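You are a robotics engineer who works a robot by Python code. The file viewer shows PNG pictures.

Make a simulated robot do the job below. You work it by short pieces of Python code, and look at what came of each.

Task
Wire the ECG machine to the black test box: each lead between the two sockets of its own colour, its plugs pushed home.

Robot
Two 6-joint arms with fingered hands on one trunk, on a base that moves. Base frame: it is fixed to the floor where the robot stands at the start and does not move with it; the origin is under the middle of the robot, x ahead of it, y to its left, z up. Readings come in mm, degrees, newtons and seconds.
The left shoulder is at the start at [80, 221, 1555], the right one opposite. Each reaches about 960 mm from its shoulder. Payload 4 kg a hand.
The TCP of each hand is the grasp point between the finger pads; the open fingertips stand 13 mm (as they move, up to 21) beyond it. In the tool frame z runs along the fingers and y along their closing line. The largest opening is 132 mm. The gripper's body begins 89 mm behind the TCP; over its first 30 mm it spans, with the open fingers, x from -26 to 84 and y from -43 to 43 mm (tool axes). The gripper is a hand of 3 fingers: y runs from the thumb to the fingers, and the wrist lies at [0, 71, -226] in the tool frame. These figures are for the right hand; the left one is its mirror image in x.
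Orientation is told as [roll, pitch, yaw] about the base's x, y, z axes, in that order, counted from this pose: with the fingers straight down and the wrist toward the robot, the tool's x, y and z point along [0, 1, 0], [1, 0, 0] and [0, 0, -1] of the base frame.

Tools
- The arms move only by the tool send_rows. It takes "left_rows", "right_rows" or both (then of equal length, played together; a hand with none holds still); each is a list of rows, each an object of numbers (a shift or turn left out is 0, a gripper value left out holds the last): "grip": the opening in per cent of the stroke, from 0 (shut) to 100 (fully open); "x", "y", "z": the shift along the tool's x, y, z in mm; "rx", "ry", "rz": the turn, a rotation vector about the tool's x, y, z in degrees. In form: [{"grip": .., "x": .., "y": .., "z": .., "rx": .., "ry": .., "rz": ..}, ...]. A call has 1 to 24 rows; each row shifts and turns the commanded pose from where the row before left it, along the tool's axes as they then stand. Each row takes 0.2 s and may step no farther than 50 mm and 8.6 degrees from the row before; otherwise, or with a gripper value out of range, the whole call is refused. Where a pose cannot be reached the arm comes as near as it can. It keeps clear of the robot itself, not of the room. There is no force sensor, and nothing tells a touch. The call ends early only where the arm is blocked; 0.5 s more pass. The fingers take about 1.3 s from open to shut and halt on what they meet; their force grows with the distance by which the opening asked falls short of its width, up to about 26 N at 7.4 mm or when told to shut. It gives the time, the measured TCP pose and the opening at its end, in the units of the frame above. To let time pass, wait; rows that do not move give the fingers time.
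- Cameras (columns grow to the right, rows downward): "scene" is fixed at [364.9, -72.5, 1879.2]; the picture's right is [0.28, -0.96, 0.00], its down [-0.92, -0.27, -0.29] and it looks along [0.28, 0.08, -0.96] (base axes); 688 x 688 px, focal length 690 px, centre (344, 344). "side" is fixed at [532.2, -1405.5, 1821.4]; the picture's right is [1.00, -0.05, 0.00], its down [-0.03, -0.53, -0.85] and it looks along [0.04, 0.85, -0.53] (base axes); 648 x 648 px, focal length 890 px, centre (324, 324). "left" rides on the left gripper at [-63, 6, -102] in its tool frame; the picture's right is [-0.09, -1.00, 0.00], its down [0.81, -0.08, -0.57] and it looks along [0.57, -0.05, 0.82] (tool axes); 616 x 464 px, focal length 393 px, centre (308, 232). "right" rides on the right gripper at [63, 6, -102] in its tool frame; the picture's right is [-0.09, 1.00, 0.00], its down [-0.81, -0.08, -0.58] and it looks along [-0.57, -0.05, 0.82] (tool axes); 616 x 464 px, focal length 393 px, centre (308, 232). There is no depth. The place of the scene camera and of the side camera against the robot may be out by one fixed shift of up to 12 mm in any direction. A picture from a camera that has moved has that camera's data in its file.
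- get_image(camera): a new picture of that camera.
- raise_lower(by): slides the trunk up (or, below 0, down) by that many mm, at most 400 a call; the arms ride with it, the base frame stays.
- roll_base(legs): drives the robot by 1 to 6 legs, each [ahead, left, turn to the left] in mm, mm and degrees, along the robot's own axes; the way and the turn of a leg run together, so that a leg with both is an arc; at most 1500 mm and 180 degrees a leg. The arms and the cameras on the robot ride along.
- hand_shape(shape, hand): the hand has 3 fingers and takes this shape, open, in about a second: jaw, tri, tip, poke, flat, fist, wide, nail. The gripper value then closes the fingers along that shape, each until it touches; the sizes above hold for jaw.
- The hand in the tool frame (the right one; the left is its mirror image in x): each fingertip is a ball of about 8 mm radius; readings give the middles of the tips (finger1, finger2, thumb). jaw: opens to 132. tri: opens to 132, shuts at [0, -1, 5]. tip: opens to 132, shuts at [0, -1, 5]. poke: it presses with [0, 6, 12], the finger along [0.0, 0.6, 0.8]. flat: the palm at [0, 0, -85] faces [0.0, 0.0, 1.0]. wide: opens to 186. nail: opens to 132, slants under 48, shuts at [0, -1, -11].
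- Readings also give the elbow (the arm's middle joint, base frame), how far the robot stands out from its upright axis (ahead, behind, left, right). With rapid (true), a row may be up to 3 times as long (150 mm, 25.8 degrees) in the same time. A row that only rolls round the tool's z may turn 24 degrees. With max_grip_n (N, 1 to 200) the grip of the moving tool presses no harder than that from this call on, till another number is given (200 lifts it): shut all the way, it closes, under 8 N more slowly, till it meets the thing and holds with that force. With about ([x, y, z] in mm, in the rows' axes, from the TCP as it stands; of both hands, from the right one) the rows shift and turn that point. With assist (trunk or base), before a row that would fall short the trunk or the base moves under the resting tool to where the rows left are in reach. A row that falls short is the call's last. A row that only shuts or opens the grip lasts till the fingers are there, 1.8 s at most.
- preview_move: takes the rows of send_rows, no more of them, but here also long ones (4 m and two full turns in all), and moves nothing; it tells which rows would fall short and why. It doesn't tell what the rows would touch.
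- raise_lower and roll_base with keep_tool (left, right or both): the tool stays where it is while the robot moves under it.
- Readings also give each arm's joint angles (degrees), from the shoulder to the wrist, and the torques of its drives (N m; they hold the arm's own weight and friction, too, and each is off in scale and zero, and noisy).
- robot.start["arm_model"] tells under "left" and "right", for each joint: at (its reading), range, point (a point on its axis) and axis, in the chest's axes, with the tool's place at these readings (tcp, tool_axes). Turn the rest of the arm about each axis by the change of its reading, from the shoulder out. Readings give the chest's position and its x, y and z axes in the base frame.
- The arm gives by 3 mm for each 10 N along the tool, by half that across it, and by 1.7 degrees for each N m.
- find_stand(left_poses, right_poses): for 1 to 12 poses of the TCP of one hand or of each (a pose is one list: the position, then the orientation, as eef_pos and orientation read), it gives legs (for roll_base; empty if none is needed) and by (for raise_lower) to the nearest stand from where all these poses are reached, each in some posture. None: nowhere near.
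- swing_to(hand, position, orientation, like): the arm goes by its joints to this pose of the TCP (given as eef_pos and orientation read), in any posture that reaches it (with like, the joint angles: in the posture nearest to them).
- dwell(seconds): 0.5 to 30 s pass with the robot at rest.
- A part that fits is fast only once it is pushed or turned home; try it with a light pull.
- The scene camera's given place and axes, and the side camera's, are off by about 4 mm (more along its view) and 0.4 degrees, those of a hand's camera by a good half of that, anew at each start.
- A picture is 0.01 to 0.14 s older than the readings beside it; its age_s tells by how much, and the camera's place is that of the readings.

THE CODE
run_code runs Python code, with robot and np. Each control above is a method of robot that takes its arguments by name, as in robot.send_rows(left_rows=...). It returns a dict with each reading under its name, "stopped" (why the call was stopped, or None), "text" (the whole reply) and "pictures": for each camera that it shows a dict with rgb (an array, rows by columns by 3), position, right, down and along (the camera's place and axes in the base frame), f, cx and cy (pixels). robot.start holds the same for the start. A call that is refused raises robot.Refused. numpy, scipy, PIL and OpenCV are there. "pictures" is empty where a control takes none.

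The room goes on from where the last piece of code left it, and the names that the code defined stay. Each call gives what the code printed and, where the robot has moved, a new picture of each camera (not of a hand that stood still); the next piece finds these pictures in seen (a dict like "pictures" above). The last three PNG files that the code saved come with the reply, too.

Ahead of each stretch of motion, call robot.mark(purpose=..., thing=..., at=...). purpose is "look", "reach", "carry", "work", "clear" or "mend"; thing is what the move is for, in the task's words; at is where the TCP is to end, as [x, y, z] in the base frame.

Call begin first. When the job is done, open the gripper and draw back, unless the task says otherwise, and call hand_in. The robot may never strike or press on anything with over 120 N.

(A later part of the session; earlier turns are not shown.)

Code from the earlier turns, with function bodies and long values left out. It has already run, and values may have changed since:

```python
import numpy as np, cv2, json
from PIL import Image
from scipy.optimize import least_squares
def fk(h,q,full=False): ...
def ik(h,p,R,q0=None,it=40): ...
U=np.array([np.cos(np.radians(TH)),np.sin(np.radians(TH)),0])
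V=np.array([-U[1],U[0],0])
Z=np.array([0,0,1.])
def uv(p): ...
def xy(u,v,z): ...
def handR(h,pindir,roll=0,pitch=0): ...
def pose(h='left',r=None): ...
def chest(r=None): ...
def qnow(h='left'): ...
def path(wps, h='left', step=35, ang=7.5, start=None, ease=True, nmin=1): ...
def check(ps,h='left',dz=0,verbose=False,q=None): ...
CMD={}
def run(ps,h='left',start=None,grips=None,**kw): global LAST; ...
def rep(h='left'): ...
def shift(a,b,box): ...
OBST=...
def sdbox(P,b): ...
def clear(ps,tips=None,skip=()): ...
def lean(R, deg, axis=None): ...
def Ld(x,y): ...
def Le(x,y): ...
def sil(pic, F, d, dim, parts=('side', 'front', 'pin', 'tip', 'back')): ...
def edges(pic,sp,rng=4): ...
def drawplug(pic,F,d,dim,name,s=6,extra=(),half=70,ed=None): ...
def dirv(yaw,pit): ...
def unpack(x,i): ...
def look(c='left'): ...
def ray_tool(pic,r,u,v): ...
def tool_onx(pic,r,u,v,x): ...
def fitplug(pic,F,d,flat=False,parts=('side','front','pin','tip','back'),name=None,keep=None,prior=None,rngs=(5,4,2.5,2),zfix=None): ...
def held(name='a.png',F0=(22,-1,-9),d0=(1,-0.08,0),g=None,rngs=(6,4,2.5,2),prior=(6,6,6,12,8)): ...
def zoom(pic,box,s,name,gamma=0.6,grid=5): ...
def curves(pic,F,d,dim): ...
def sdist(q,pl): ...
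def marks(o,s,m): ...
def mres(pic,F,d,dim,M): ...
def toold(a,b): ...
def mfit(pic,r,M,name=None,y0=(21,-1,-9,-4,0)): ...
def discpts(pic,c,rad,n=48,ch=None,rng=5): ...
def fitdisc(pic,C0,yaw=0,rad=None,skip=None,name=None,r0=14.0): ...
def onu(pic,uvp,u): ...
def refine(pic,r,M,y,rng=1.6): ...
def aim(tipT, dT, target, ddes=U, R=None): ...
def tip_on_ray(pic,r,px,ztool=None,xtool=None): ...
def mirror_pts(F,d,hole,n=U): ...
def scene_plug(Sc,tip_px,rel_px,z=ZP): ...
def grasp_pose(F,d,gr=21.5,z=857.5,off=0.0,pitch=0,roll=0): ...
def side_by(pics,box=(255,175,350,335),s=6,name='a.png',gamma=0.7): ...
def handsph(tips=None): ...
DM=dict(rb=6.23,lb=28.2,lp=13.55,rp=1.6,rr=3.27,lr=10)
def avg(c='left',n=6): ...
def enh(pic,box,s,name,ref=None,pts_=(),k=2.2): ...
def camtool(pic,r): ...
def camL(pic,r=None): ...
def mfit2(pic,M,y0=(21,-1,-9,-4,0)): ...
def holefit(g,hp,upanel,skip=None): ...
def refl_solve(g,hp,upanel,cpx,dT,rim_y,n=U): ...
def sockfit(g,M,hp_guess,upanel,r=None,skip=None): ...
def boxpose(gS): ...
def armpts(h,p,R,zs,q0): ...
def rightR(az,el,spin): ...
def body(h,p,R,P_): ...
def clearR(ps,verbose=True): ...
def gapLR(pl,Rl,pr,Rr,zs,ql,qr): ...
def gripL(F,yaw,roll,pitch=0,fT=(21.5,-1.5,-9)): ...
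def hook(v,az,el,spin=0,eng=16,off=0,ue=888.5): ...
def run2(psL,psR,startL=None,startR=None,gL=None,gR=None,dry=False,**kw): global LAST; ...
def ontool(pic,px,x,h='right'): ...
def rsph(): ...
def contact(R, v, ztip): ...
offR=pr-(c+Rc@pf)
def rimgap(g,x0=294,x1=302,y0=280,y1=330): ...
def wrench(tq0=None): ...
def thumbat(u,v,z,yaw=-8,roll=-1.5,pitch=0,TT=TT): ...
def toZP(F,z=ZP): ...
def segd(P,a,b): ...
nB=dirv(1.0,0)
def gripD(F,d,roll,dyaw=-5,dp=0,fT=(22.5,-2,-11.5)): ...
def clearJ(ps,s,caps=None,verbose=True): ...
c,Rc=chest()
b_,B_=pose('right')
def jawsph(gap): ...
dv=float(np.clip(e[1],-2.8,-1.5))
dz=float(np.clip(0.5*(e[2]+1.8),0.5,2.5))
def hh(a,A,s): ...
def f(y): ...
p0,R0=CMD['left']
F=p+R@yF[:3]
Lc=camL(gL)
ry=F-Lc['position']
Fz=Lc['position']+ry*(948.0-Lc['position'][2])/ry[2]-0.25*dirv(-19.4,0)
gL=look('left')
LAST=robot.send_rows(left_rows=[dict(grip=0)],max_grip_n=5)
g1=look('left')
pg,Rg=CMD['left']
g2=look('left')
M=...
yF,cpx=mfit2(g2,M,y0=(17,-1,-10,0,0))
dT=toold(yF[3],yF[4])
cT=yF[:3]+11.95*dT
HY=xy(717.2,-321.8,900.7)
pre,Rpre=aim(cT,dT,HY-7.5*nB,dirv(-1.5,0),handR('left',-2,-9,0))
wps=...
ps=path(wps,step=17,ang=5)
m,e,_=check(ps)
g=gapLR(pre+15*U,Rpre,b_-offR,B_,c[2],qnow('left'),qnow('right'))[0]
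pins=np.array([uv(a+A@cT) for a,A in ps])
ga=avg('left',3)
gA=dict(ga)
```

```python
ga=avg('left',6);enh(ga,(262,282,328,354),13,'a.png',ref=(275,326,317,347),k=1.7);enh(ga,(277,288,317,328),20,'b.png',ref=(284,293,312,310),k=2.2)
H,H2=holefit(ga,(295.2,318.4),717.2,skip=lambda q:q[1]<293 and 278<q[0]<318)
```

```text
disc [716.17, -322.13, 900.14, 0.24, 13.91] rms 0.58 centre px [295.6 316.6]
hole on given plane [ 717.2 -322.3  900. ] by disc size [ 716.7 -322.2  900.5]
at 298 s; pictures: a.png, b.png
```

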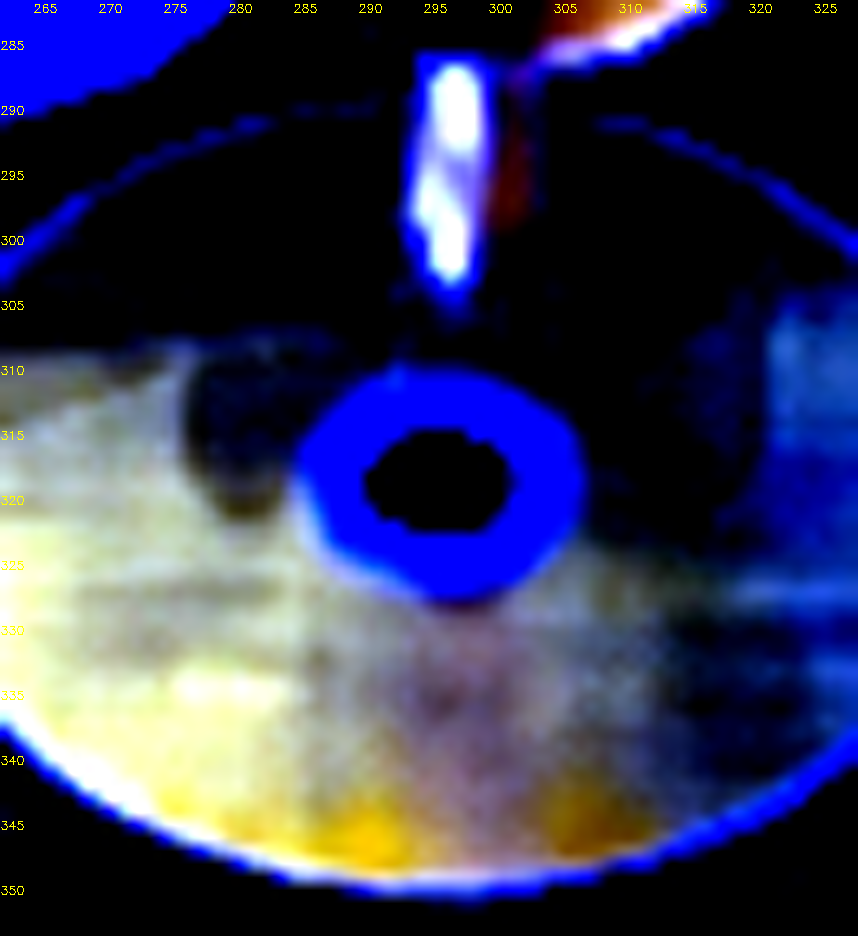

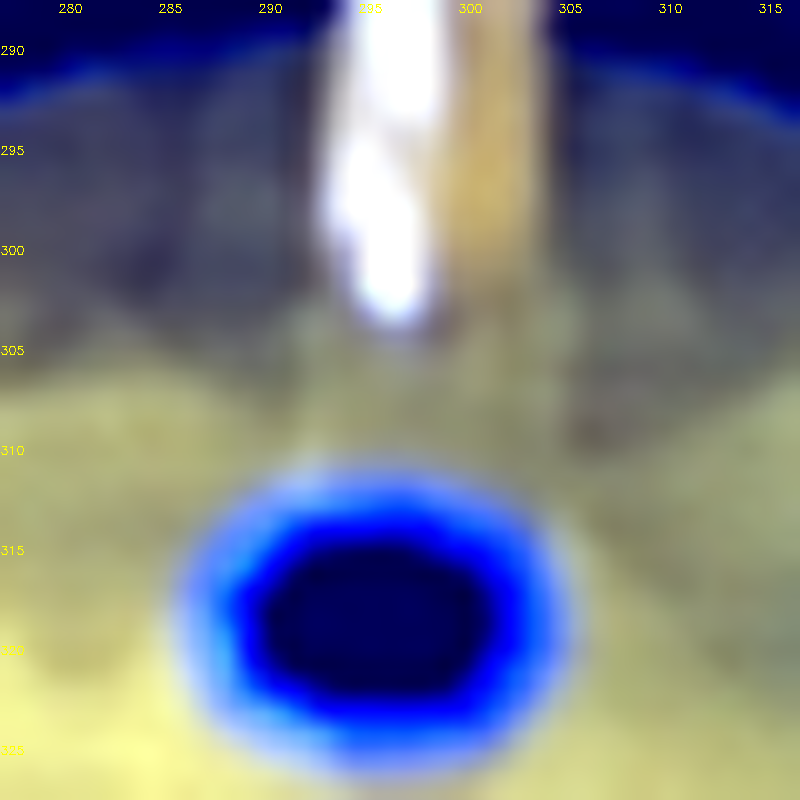

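```python
e=refl_solve(ga,(295.2,318.4),717.2,(297.7,300.7),toold(-2,3),341.5)
g=look('left');sf=shift(ga,g,(284,272,318,312))[0];sr=shift(ga,g,(285,165,328,215))[0];print(sf,sr,shift(gA,ga,(285,165,328,215))[0])
p0,R0=CMD['left']
dv=float(np.clip(e[1]-sf[0]/3.0,-1.6,0.5));dz=float(np.clip(e[2]-sf[1]/2.2,-1.5,2.5));du=float(np.clip(e[0]-3.2,1,5))
print(du,dv,dz)
robot.mark(purpose='work',thing='yellow lead plug into the test box',at=[float(x) for x in p0+16*U])
run([(p0+xy(du,dv,dz),R0)],start=CMD['left'])
gb=avg('left',2);enh(gb,(277,280,317,326),18,'b.png',ref=(284,288,312,303),k=2.2);zoom(dict(rgb=gb['rgb'].astype(np.uint8)),(245,160,365,360),5,'a.png',gamma=0.75,grid=10)
```

```text
centre gap 6.9 hole minus pin centre [6.9, -0.46, 1.4]
Traceback (most recent call last):
  File "code153", line 2, in <module>
    g=look('left');sf=shift(ga,g,(284,272,318,312))[0];sr=shift(ga,g,(285,165,328,215))[0];print(sf,sr,shift(gA,ga,(285,165,328,215))[0])
                      ~~~~~^^^^^^^^^^^^^^^^^^^^^^^^
  File "code15", line 5, in shift
    ga=cv2.cvtColor(a['rgb'][y0:y1,x0:x1],cv2.COLOR_RGB2GRAY).astype(np.float32);gb=cv2.cvtColor(b['rgb'][y0:y1,x0:x1],cv2.COLOR_RGB2GRAY).astype(np.float32)
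       ~~~~~~~~~~~~^^^^^^^^^^^^^^^^^^^^^^^^^^^^^^^^^^^^^^^^^^
cv2.error: OpenCV(4.12.0) /io/opencv/modules/imgproc/src/color.simd_helpers.hpp:94: error: (-2:Unspecified error) in function 'cv::impl::{anonymous}::CvtHelper<VScn, VDcn, VDepth, sizePolicy>::CvtHelper(cv::InputArray, cv::OutputArray, int) [with VScn = cv::impl::{anonymous}::Set<3, 4>; VDcn = cv::impl::{anonymous}::Set<1>; VDepth = cv::impl::{anonymous}::Set<0, 2, 5>; cv::impl::{anonymous}::SizePolicy sizePolicy = cv::impl::<unnamed>::NONE; cv::InputArray = const cv::_InputArray&; cv::OutputArray = const cv::_OutputArray&]'
> Unsupported depth of input image:
>     'VDepth::contains(depth)'
> where
>     'depth' is 6 (CV_64F)
at 300 s; pictures: none, as the robot has not moved
```

```python
gAa=dict(ga);gAa['rgb']=ga['rgb'].astype(np.uint8)
g=look('left');sf=shift(gAa,g,(284,272,318,312))[0];sr=shift(gAa,g,(285,165,328,215))[0];print(sf,sr,shift(gA,gAa,(285,165,328,215))[0])
p0,R0=CMD['left']
dv=float(np.clip(e[1]-sf[0]/3.0,-1.6,0.5));dz=float(np.clip(e[2]-sf[1]/2.2,-1.5,3));du=float(np.clip(e[0]-3.2,1,5))
print(du,dv,dz)
robot.mark(purpose='work',thing='yellow lead plug into the test box',at=[float(x) for x in p0+16*U])
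run([(p0+xy(du,dv,dz),R0)],start=CMD['left'])
gb=look('left');enh(gb,(277,280,317,326),18,'b.png',ref=(284,288,312,303),k=2.2);zoom(gb,(245,160,365,360),5,'a.png',gamma=0.75,grid=10)
```

```text
[-1.4199999570846558, -0.5099999904632568] [-2.440000057220459, -0.8399999737739563] [0.75, -0.1599999964237213]
3.700000000000016 0.01782900919234559 1.6325384653783679
t 302.4 uv [ 684.4 -321.8  892.4] ori [0.4, -8.9, -78.9] gap 7.9 err [0.73, 1.94, -1.17] rot [0.09, 0.01, -0.06] 
  q [-6.3, 14.8, 0.0, 91.6, -32.6, -108.1, -90.9] tq [-1.08, 15.17, -0.64, 5.77, -0.31, -0.35, -0.02] tips [[-12.0, 11.2, -10.2], [12.6, 12.3, -9.5], [0.0, -12.6, -13.4]] chest z 1420.1
at 303 s; pictures: scene, side, b.png, a.png
```

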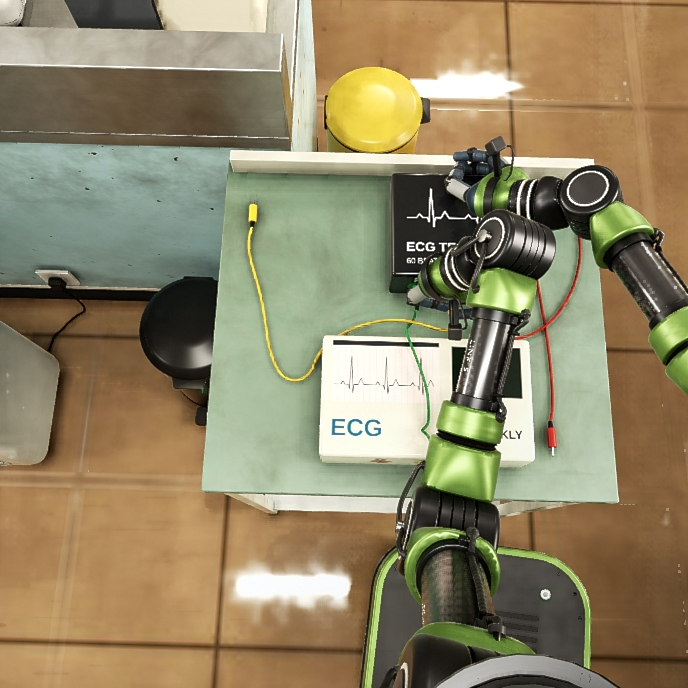

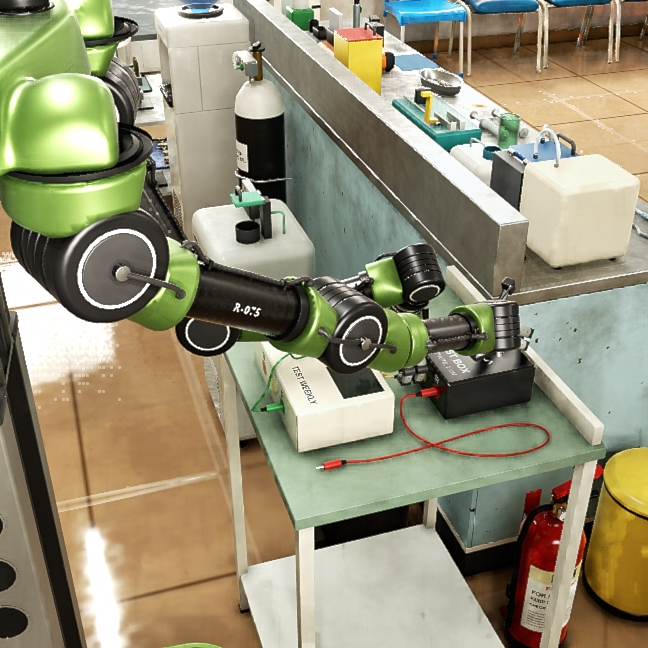

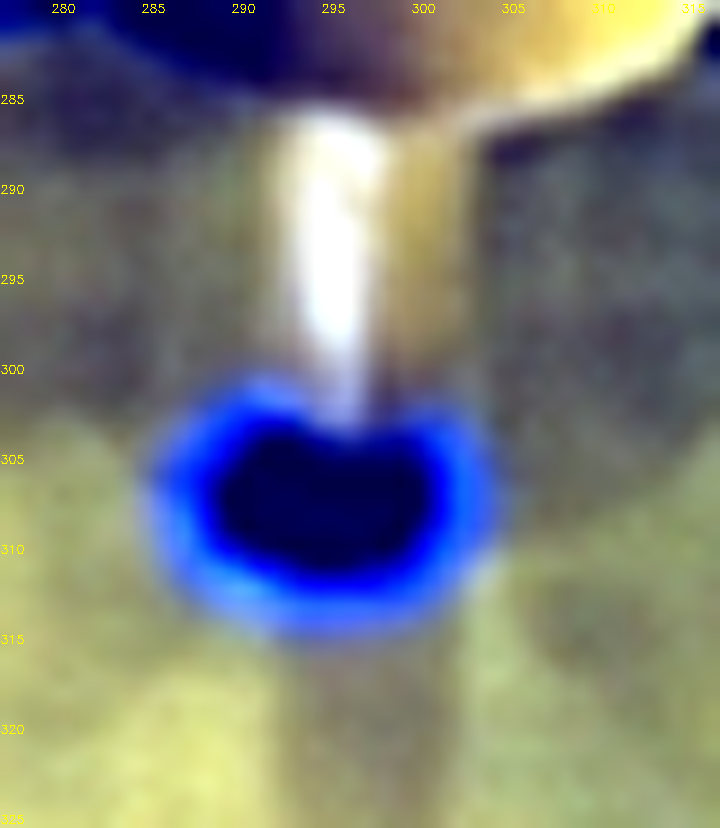

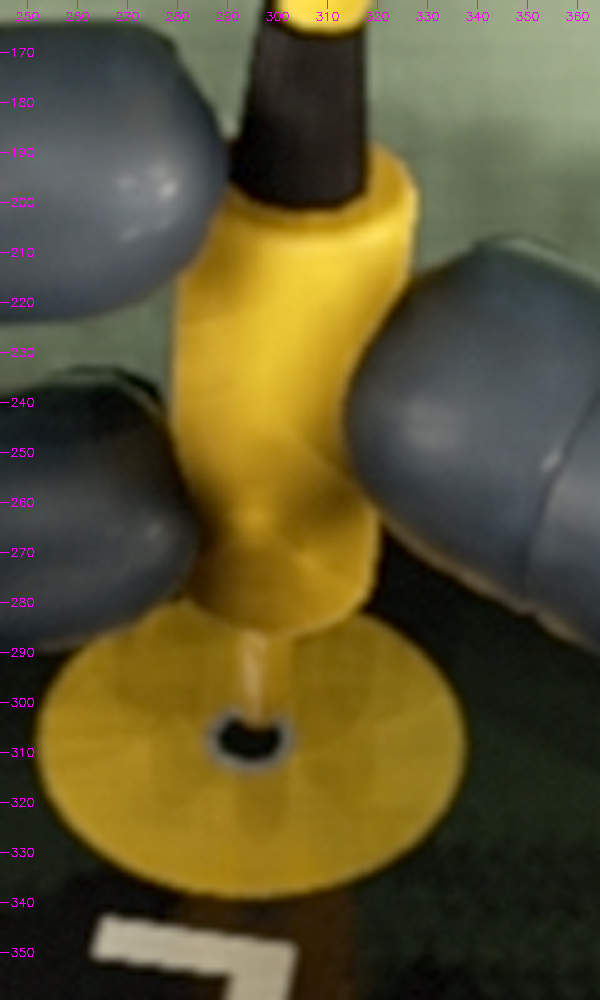

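```python
p0,R0=CMD['left'];cx=xy(0,-0.7,0.5)
run([(p0+cx+k*nB,R0) for k in (0.5,3.5,7,10,11.5)],start=CMD['left'])
gL=look('left');zoom(gL,(245,160,365,360),5,'a.png',gamma=0.75,grid=10)
```

```text
t 306.2 uv [ 694.6 -323.4  893.3] ori [0.4, -8.9, -78.9] gap 8.0 err [-0.55, 0.81, -0.77] rot [0.09, 0.01, -0.06] 
  q [-6.2, 16.5, 0.0, 89.2, -32.4, -107.4, -90.6] tq [-1.36, 18.14, -0.66, 6.35, -0.37, 0.79, 0.51] tips [[-12.0, 11.6, -11.1], [11.4, 10.9, -11.0], [0.0, -12.6, -13.4]] chest z 1420.1
at 307 s; pictures: scene, left, side, a.png
```

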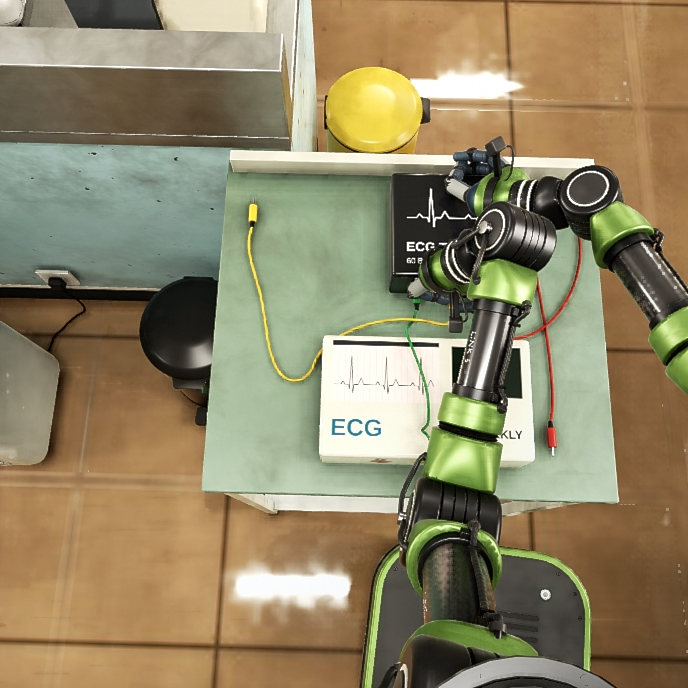

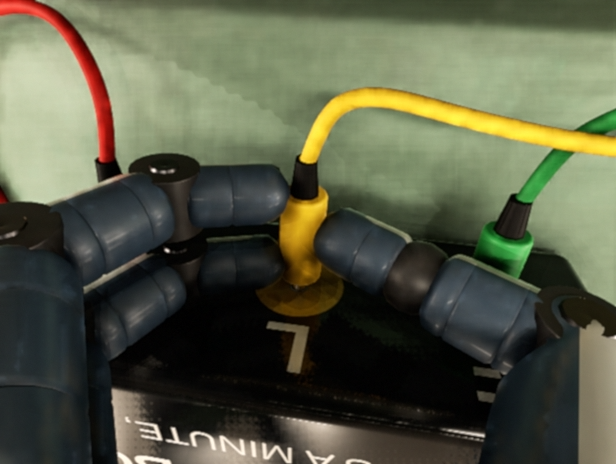

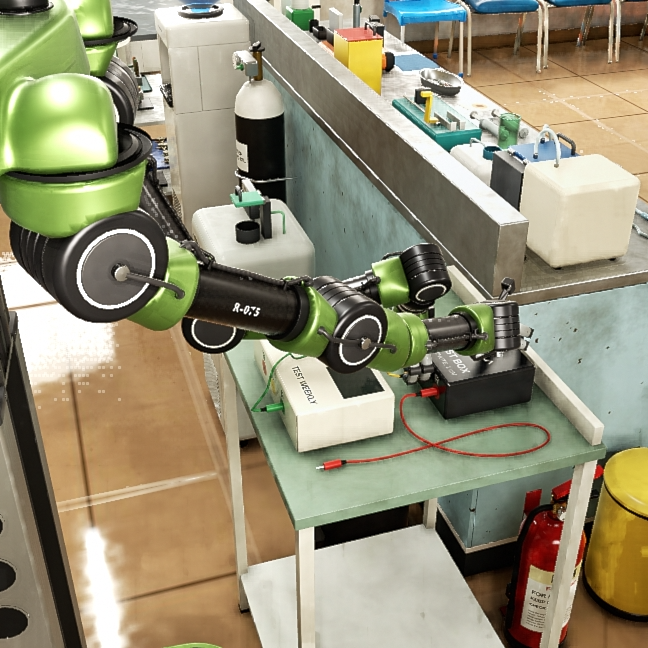

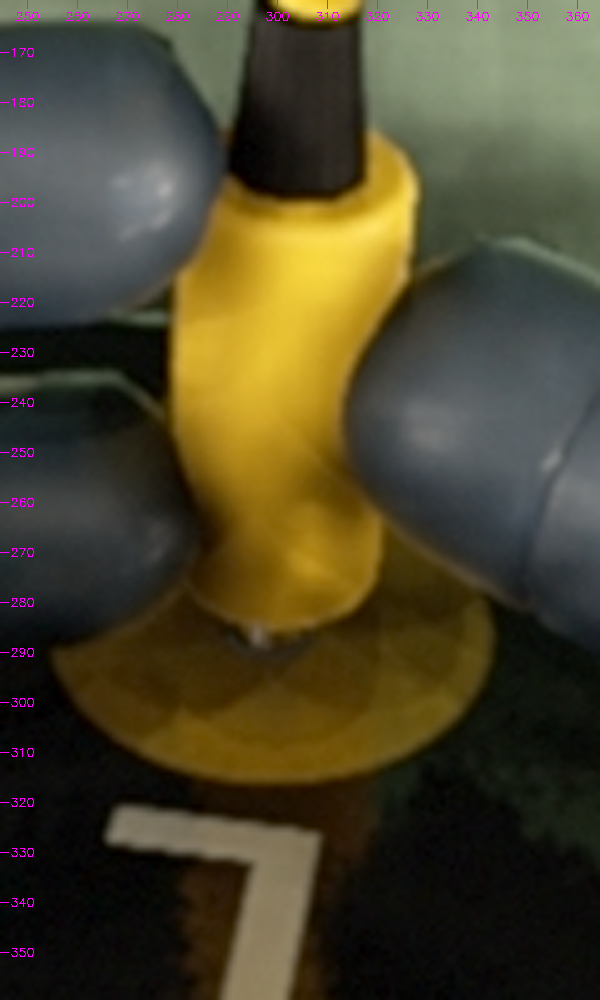

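```python
p0,R0=CMD['left'];pn=p0-6.5*nB+2.6*R0[:,2]
robot.mark(purpose='work',thing='yellow lead plug, pushed home in the test box',at=[float(x) for x in pn+5*nB])
run([(p0-1.0*nB,R0),(p0-1.5*nB,R0),(p0-4*nB+1.3*R0[:,2],R0),(pn,R0)],start=CMD['left'],grips=[13,13,13,13])
gL=look('left');zoom(gL,(245,160,365,360),5,'a.png',gamma=0.75,grid=10);TQ0=np.array(LAST['left_joint torques'])
```

```text
t 308.6 uv [ 687.8 -323.7  890.4] ori [0.4, -8.9, -78.9] gap 17.0 err [-0.83, 1.03, -1.1] rot [0.09, 0.01, -0.06] 
  q [-6.4, 15.5, 0.0, 90.2, -32.4, -107.5, -90.4] tq [-1.26, 14.79, -0.44, 5.61, -0.28, -0.32, 0.01] tips [[-11.1, 16.6, -10.8], [11.9, 16.5, -9.6], [0.9, -17.3, -12.7]] chest z 1420.1
at 309 s; pictures: scene, left, side, a.png
```

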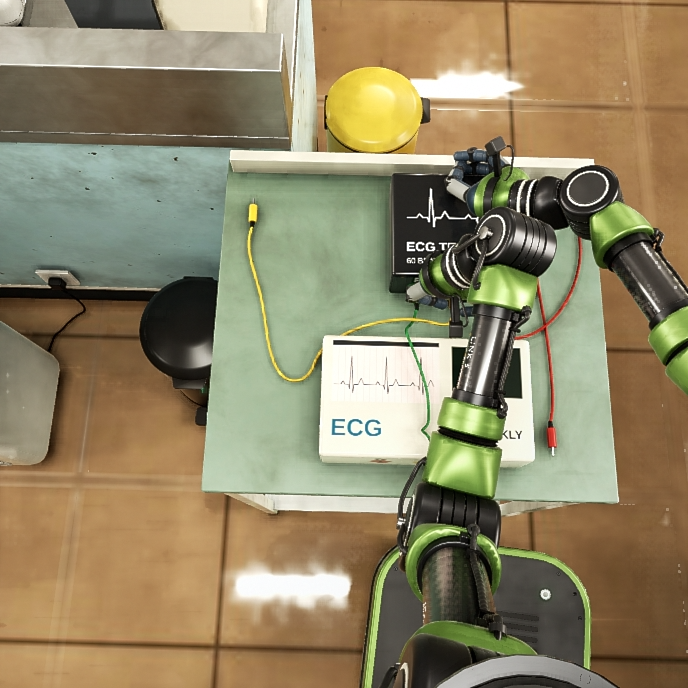

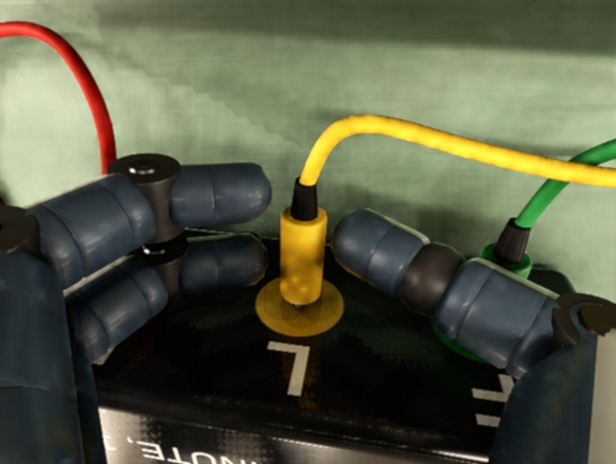

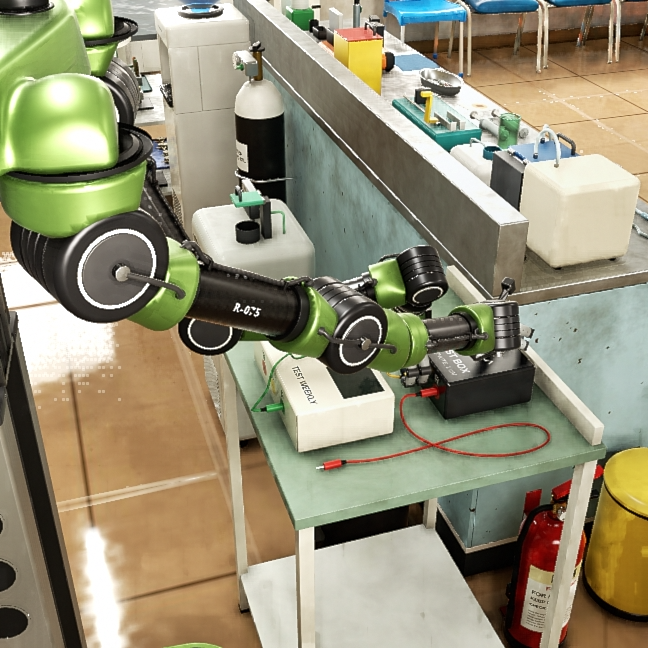

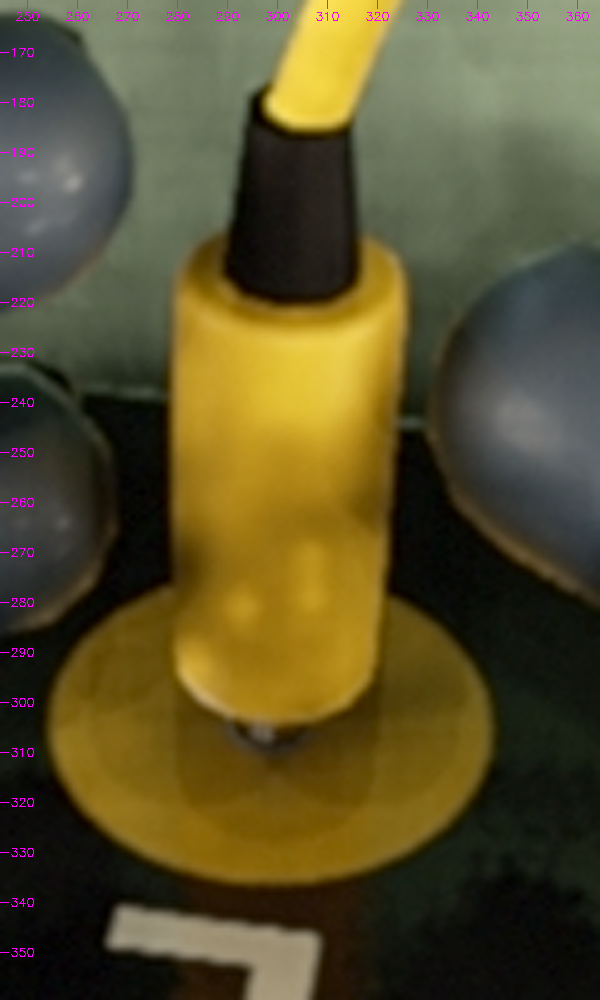

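```python
M=marks((245,160),5,{'L':[(172,330),(169,470),(172,640)],'R':[(409,320),(394,480),(381,640)],'front':[(195,695),(250,720),(300,722),(355,695)],'back':[(205,243),(385,247)],'rel':[(290,303)]})
yF,cpx=mfit2(gL,M,y0=(23,-2,-10,-3,-2))
Lc=camL(gL);p,R=pose()
yd=fitdisc(Lc,onu(Lc,(298.5,305),717),yaw=1,rad=13.91,skip=lambda q:q[1]<290)
C=xy(*yd[:3])+xy(0.5,0,0.3);print('hole in tool',R.T@(C-p),'axis in tool',np.round(R.T@nB,3).tolist())
def mk(y):
    d=dirv(y[1],y[2]);return C+V*y[3]+Z*y[4]-y[0]*d,d
def f(y): return np.r_[np.array(mres(Lc,*mk(y),DM,M))/0.4,y[3]/0.4,y[4]/0.4]
o=least_squares(f,[5,0,0,0,0],loss='soft_l1');print('short, yaw, up, dv, dz',o.x,np.sqrt(np.mean(o.fun**2)));F,d=mk(o.x);print('front in tool',R.T@(F-p),'at thumb',R.T@(F-23*d-p))
```

```text
front(tool) yaw pitchdown [ 22.4  -1.8 -10.7  -2.7   0.6] rms 0.49 | pin centre uv [ 722.2 -321.9  900.7] px [298.1 316.6] dir yaw -0.8 up -0.6
disc [715.18, -321.76, 900.9, 0.24, 13.91] rms 0.40 centre px [298.8 301.7]
hole in tool [ 27.8  -1.9 -11. ] axis in tool [0.997, -0.078, -0.005]
short, yaw, up, dv, dz [ 5.7 -0.8 -0.9  0.  -0.2] 1.2278714084769495
front in tool [ 22.   -1.7 -11. ] at thumb [ -0.9  -0.6 -11.3]
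at 309 s; pictures: none, as the robot has not moved
```

```python
LAST=robot.send_rows(left_rows=[dict(grip=0)],max_grip_n=18)
pl0,Rl0=CMD['left'];pr0,Rr0=CMD['right']
ks=[0.15,0.4,0.65,0.88,1.0]
psL=[(pl0+k*13.5*nB+k*0.5*Z,Rl0) for k in ks]
psR=[(pr0-min(1,1.4*k)*6*U-k*1.0*Z,Rr0) for k in ks]
run2(psL,psR,CMD['left'],CMD['right']);wrench()
gL=look('left');print(rimgap(gL));zoom(gL,(245,160,365,360),5,'a.png',gamma=0.7,grid=10);boxpose(look('scene'))
```

```text
t 314.2 uv [ 695.7 -324.4  890. ] ori [0.2, -9.0, -78.9] gap 6.9 err [-6.46, 0.09, -2.0] rot [-0.01, -0.19, -0.06] 
  q [-6.2, 16.9, 0.0, 88.0, -32.3, -107.0, -90.3] tq [0.17, 22.98, -0.62, 7.62, -0.99, 2.92, 1.28] tips [[-11.7, 9.7, -10.6], [11.7, 11.0, -11.2], [0.9, -11.8, -12.8]] chest z 1420.6
t 314.2 uv [ 891.6 -329.2  948.9] ori [55.5, -3.9, -46.3] gap 0.0 err [0.32, 0.16, 3.69] rot [0.3, 0.62, -0.35] 
  q [-26.6, 47.8, 0.0, 29.1, 63.9, -51.0, 26.8] tq [0.1, 9.05, 0.69, 2.03, 0.22, -1.7, 0.98] tips [[12.0, 1.8, 4.3], [-12.0, 6.4, 6.8], [-0.5, 0.4, 0.7]] chest z 1420.6
force uvz [18.7  0.2 -1.1] moment about TCP, tool axes [0.1, -0.91, -0.21]
[(np.float64(290.6), np.float64(3.0)), (np.float64(301.9), np.float64(6.1)), (np.float64(319.0), np.float64(11.3))]
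box moved u,v,turn [49.1  2.3  0.9] res 0.87
at 315 s; pictures: scene, right, left, side, a.png
```

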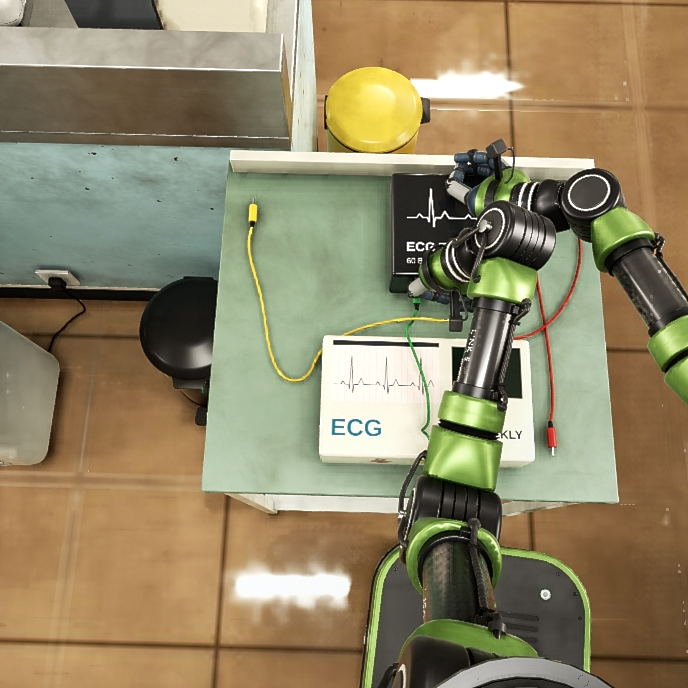

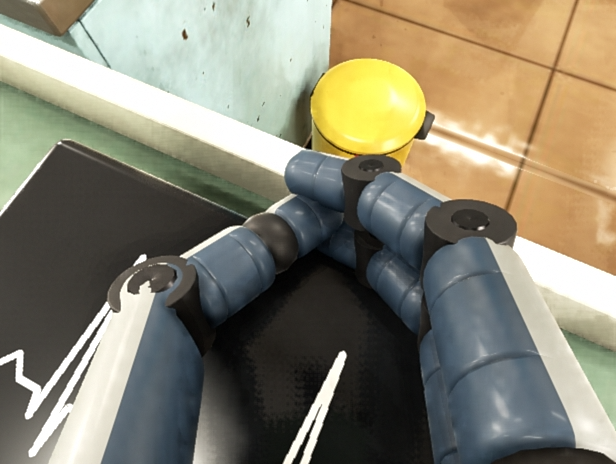

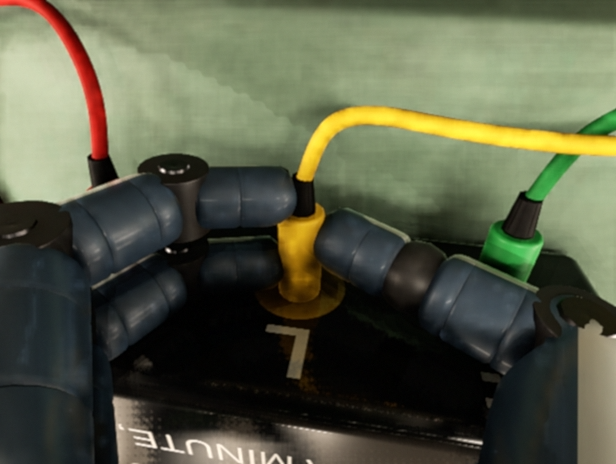

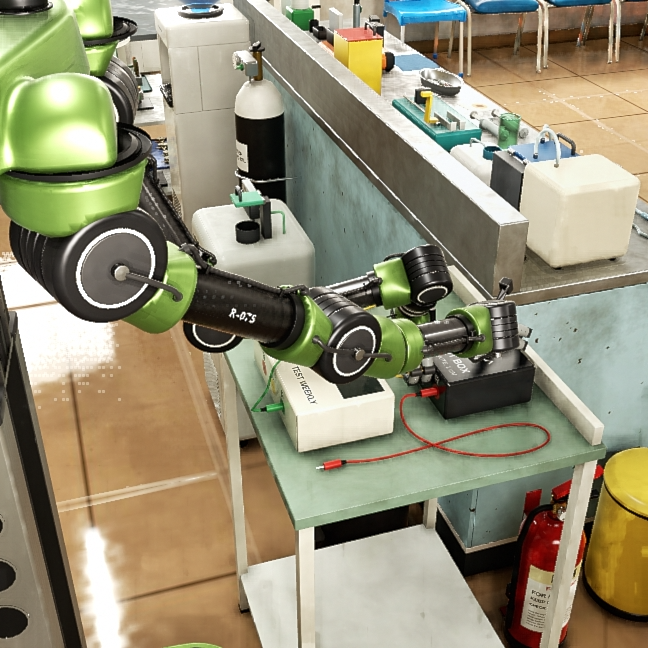

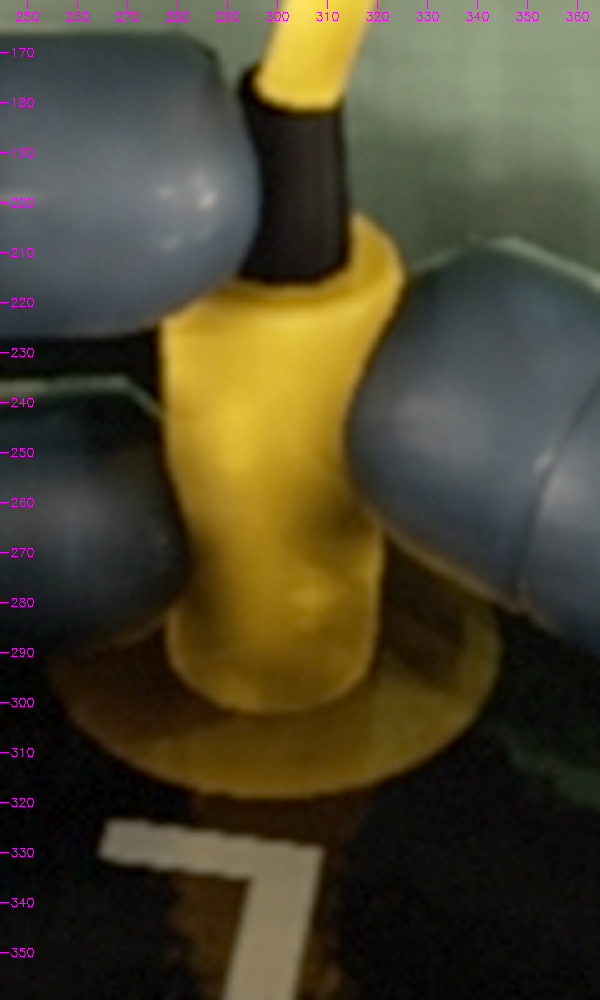

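```python
pl0,Rl0=CMD['left'];pr0,Rr0=CMD['right']
ks=[0.35,0.75,1.0]
psL=[(pl0-k*10*nB-k*0.5*Z,Rl0) for k in ks]
psR=[(pr0+k*6*U+k*1.0*Z,Rr0) for k in ks]
robot.mark(purpose='work',thing='yellow lead plug, light pull to check it',at=[float(x) for x in psL[-1][0]])
run2(psL,psR,CMD['left'],CMD['right']);wrench()
gL=look('left');print(rimgap(gL));zoom(gL,(245,160,365,360),5,'a.png',gamma=0.7,grid=10)
c,Rc=chest();pf,Rf=fk('right',qnow('right'));b_,B_=pose('right');offR=b_-(c+Rc@pf);print(uv(offR))
for vt in (-325,-312):
 for az in (10,16,22):
  for el in (36,42):
   for spin in (-40,-50):
    R=rightR(az,el,spin);o=contact(R,vt,933)
    q,e,m=ik('right',Rc.T@(o[0]-offR-c),Rc.T@R,np.array([-28,44,38,55,-52,30.]),80)
    if e<0.5: print(vt,az,el,spin,'tip u %.1f'%o[1],'cp',o[2],'n',np.round(o[3],2).tolist(),'at',o[4].round(),'m %.0f'%m,q.round())
```

```text
t 316.9 uv [ 695.  -325.5  890.9] ori [0.4, -8.9, -78.7] gap 6.6 err [2.85, -0.8, -0.6] rot [0.09, 0.04, -0.26] 
  q [-6.3, 16.4, 0.0, 89.1, -32.4, -107.2, -90.3] tq [-1.94, 14.56, -0.34, 6.09, 0.08, -1.32, -0.4] tips [[-11.7, 9.7, -10.6], [11.7, 11.0, -11.2], [0.9, -11.8, -12.8]] chest z 1419.4
t 316.9 uv [ 898.1 -330.5  946.2] ori [55.0, -3.8, -46.6] gap 0.0 err [0.81, -1.11, -0.01] rot [0.11, 0.1, -0.09] 
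  q [-26.6, 50.2, 0.0, 24.3, 65.3, -49.9, 24.7] tq [-0.63, 15.86, 0.55, 5.21, 0.84, -0.31, 0.02] tips [[11.7, -0.1, 3.9], [-11.4, 2.9, 5.0], [0.8, 2.5, 0.2]] chest z 1419.4
force uvz [-3.9 -0.9  3.8] moment about TCP, tool axes [-0.12, -0.18, -0.06]
[(np.float64(291.1), np.float64(2.4)), (np.float64(303.0), np.float64(5.5)), (np.float64(319.7), np.float64(11.0))]
[ 4.7 -2.1 -0.5]
-325 16 36 -40 tip u 903.8 cp [ 888.5 -312.7  941. ] n [0.21, 0.0, 0.98] at [  0. -11. -15.] m 10 [-30.  57.  12.  59. -39.  26.]
at 317 s; pictures: scene, right, side, a.png
```

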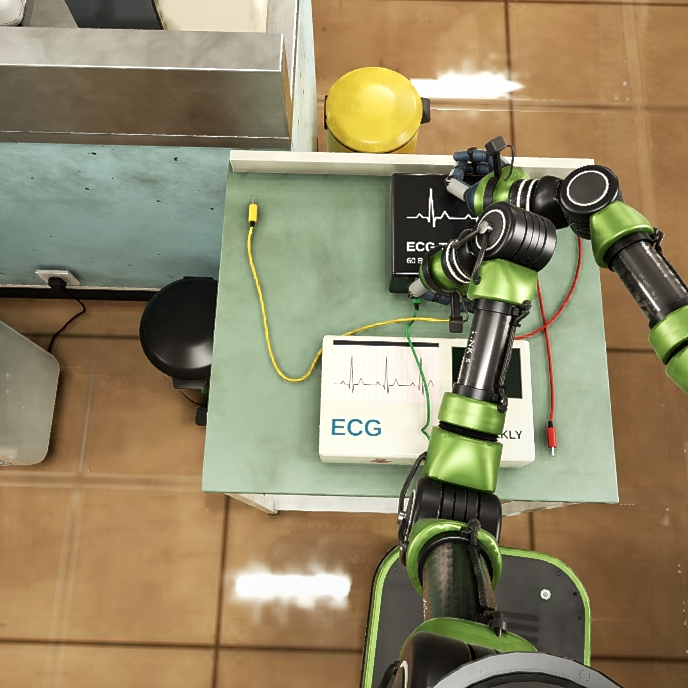

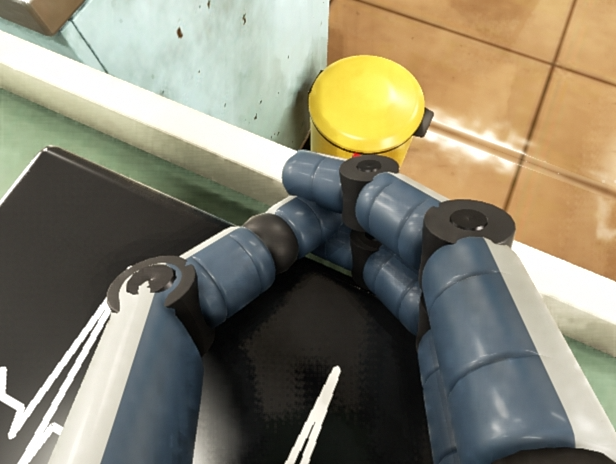

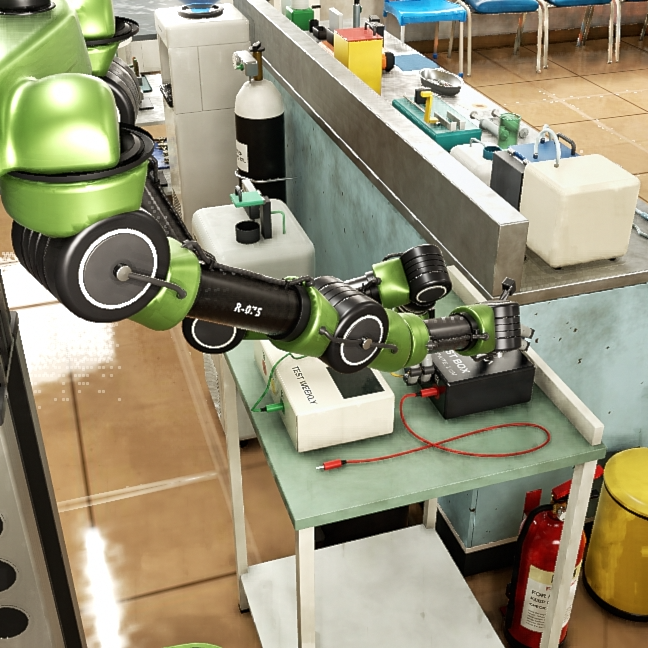

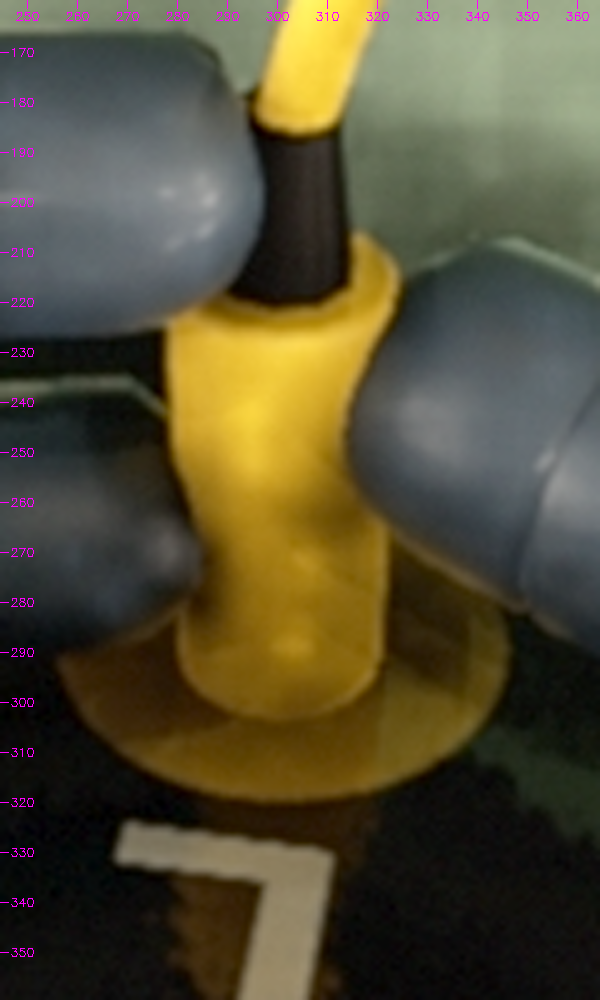

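```python
for vt in (-350,-340):
 for az in (18,22,26):
  for el in (39,42):
   for spin in (-42,-48):
    R=rightR(az,el,spin);o=contact(R,vt,934.5)
    q,e,m=ik('right',Rc.T@(o[0]-offR-c),Rc.T@R,np.array([-27,44,38,55,-52,30.]),80)
    if e<0.5 and o[3][0]>0.8: print(vt,az,el,spin,'tip u %.1f'%o[1],'cp',o[2],'n',np.round(o[3],2).tolist(),'at',o[4].round(),'m %.0f'%m,q.round(),'gap %.0f'%gapLR(xy(660,-300,965),handR('left',-5,-14,14),o[0]-offR-20*U,R,c[2],qnow('left'),q)[0])
for zs in (1540,1560,1580):
    cc=c.copy();cc[2]=zs;out=[]
    for nm,p_,R_,q0 in [('r1',xy(503,-497,856),handR('left',180,-4,0),[-30,10,90,30,-90,95]),('sweep',xy(501,-510,876),handR('left',180,-2,0),[-30,10,90,30,-90,95]),('R',xy(410,-219,892),handR('left',-3,-4,0),[5,-20,110,-20,-100,-90]),('Y',xy(410,-279,892),handR('left',-3,-8,0),[5,-20,110,-20,-100,-90]),('Rup',xy(410,-190,975),handR('left',-3,-8,10),[5,-20,110,-20,-100,-90])]:
        q,e,m=ik('left',Rc.T@(p_-cc),Rc.T@R_,np.array(q0,float),100);out.append((nm,round(m),round(e,1),q.round().tolist()))
    print(zs,out)
```

```text
-350 18 39 -42 tip u 898.8 cp [ 888.5 -364.   941. ] n [0.95, 0.0, 0.32] at [-12.  15.  -8.] m 27 [-28.  49.  29.  50. -50.  37.] gap 69
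-350 18 42 -42 tip u 898.0 cp [ 888.5 -362.   941. ] n [0.97, 0.0, 0.25] at [-12.  13.  -7.] m 22 [-28.  53.  24.  49. -51.  38.] gap 73
-350 22 39 -42 tip u 898.8 cp [ 888.5 -370.1  941. ] n [0.85, 0.0, 0.53] at [-12.  20. -12.] m 25 [-27.  51.  27.  56. -51.  33.] gap 74
-350 22 42 -42 tip u 897.8 cp [ 888.5 -362.5  941. ] n [0.99, 0.0, 0.16] at [-12.  13.  -7.] m 19 [-27.  54.  21.  55. -52.  34.] gap 78
-350 26 39 -42 tip u 899.0 cp [ 888.5 -372.8  941. ] n [0.81, 0.0, 0.59] at [-12.  21. -15.] m 18 [-25.  53.  20.  63. -52.  28.] gap 81
-350 26 39 -48 tip u 897.5 cp [ 888.5 -362.8  941. ] n [0.99, 0.0, 0.11] at [-12.  13.  -7.] m 18 [-26.  54.  20.  58. -54.  26.] gap 78
-340 18 39 -42 tip u 898.8 cp [ 888.5 -354.   941. ] n [0.95, 0.0, 0.32] at [-12.  15.  -8.] m 23 [-29.  52.  25.  51. -48.  36.] gap 66
-340 18 42 -42 tip u 898.0 cp [ 888.5 -352.   941. ] n [0.97, 0.0, 0.25] at [-12.  13.  -7.] m 14 [-29.  57.  16.  51. -48.  35.] gap 70
-340 22 39 -42 tip u 898.8 cp [ 888.5 -360.1  941. ] n [0.85, 0.0, 0.53] at [-12.  20. -12.] m 20 [-27.  53.  22.  58. -49.  31.] gap 71
1540 [('r1', 49, np.float64(0.0), [-27.0, -5.0, 88.0, 33.0, -66.0, 114.0]), ('sweep', 48, np.float64(0.0), [-28.0, -5.0, 91.0, 34.0, -67.0, 116.0]), ('R', 28, np.float64(0.0), [0.0, -28.0, 113.0, -36.0, -87.0, -85.0]), ('Y', 21, np.float64(0.0), [-12.0, -27.0, 113.0, -31.0, -94.0, -75.0]), ('Rup', 16, np.float64(0.0), [16.0, -36.0, 131.0, -30.0, -80.0, -98.0])]
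1560 [('r1', 52, np.float64(0.0), [-27.0, -4.0, 84.0, 34.0, -63.0, 112.0]), ('sweep', 51, np.float64(0.0), [-28.0, -4.0, 87.0, 35.0, -64.0, 114.0]), ('R', 30, np.float64(0.0), [0.0, -28.0, 109.0, -36.0, -85.0, -83.0]), ('Y', 23, np.float64(0.0), [-12.0, -26.0, 109.0, -31.0, -92.0, -73.0]), ('Rup', 20, np.float64(0.0), [16.0, -36.0, 127.0, -30.0, -77.0, -96.0])]
1580 [('r1', 55, np.float64(0.0), [-27.0, -3.0, 79.0, 35.0, -60.0, 110.0]), ('sweep', 54, np.float64(0.0), [-28.0, -4.0, 83.0, 36.0, -61.0, 111.0]), ('R', 33, np.float64(0.0), [0.0, -27.0, 105.0, -36.0, -82.0, -81.0]), ('Y', 26, np.float64(0.0), [-12.0, -25.0, 105.0, -31.0, -89.0, -72.0]), ('Rup', 23, np.float64(0.0), [16.0, -35.0, 124.0, -30.0, -74.0, -94.0])]
at 317 s; pictures: none, as the robot has not moved
```

```python
import inspect
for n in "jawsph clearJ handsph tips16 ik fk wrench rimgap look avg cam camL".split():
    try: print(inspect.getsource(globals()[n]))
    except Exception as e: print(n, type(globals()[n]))
print(OBST)
print(offR,hh)
for c in ('scene','side','left'):
    g=robot.get_image(camera=c)
    Image.fromarray(g['pictures'][c]['rgb']).save(c+'.png')
LAST=g if 'left_eef_pos' in g else LAST
rep('left');rep('right')
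```

```text
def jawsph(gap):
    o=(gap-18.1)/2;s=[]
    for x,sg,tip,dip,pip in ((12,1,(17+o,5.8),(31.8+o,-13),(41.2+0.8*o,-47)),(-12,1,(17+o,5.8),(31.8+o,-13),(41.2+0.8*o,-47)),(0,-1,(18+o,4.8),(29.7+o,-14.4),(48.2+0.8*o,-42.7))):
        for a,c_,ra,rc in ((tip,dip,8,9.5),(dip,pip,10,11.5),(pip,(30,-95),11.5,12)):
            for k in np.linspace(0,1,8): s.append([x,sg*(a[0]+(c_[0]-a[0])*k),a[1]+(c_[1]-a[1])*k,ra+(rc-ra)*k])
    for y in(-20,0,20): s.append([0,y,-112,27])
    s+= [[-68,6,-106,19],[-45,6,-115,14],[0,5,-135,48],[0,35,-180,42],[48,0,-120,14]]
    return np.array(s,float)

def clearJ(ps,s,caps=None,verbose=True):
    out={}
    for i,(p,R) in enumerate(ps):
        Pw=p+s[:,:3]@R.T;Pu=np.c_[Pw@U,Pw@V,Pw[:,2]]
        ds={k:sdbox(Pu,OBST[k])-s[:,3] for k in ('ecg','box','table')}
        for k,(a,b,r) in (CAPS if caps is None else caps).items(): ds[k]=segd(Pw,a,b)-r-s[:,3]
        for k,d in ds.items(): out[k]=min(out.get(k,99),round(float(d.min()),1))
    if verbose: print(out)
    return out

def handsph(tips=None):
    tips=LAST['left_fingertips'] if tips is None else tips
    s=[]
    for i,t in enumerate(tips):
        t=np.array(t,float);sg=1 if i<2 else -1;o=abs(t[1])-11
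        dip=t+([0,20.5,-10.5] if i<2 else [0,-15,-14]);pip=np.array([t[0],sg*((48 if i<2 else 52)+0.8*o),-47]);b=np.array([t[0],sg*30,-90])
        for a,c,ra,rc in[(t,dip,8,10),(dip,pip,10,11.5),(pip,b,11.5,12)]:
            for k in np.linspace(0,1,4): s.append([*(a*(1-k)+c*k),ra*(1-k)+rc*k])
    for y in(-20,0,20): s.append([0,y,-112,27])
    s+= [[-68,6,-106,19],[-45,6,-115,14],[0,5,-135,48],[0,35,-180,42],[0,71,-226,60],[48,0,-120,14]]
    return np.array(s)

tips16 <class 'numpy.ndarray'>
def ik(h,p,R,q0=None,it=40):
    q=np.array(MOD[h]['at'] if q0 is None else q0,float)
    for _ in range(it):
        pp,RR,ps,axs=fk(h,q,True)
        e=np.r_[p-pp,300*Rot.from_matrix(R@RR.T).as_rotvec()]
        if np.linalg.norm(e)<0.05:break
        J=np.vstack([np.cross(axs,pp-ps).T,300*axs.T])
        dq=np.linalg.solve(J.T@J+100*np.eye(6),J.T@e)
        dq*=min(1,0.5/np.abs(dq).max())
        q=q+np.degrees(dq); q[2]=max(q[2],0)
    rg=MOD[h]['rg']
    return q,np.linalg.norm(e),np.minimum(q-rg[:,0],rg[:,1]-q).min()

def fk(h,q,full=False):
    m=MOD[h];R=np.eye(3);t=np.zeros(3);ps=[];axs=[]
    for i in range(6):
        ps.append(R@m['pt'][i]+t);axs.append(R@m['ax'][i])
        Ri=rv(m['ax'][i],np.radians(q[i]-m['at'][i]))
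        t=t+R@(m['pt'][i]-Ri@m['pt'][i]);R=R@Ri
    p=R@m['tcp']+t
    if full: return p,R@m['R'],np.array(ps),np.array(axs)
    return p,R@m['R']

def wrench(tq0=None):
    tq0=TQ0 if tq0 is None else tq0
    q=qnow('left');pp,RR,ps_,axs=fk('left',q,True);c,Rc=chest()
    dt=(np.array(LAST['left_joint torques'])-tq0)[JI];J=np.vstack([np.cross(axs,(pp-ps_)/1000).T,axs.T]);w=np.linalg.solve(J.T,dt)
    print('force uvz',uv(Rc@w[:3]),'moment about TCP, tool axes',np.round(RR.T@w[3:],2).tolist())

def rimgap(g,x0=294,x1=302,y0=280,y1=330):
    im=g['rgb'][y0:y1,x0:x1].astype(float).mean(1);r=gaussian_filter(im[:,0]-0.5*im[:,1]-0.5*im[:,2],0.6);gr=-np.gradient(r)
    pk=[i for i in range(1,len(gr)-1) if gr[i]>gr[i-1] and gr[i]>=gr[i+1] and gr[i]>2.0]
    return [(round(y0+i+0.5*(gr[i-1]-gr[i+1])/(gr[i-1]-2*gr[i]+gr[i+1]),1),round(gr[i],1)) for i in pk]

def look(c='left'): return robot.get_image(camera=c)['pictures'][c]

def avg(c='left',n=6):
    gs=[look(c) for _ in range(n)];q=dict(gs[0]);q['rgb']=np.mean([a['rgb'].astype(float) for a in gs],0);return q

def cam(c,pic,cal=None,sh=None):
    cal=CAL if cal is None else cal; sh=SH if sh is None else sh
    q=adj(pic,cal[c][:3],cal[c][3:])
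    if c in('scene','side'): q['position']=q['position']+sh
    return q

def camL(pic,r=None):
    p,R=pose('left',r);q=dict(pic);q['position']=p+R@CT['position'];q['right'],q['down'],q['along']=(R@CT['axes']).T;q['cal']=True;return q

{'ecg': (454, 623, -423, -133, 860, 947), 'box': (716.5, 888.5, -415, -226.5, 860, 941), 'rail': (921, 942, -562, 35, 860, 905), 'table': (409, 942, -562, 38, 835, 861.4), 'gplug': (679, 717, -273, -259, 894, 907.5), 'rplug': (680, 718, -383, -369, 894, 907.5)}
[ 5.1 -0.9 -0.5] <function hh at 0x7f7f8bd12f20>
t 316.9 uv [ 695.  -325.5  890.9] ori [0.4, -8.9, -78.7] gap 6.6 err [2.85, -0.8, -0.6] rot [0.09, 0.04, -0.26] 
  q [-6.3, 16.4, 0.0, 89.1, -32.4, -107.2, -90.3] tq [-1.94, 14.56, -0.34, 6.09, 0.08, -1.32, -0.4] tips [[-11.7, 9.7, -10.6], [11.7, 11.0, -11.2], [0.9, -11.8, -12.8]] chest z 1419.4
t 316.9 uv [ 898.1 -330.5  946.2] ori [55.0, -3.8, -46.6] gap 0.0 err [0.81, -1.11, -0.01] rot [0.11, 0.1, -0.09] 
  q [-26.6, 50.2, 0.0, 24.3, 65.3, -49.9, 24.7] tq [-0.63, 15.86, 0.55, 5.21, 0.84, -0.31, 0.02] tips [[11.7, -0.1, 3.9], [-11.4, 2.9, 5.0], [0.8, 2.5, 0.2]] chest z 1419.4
at 320 s; pictures: scene.png, side.png, left.png
```

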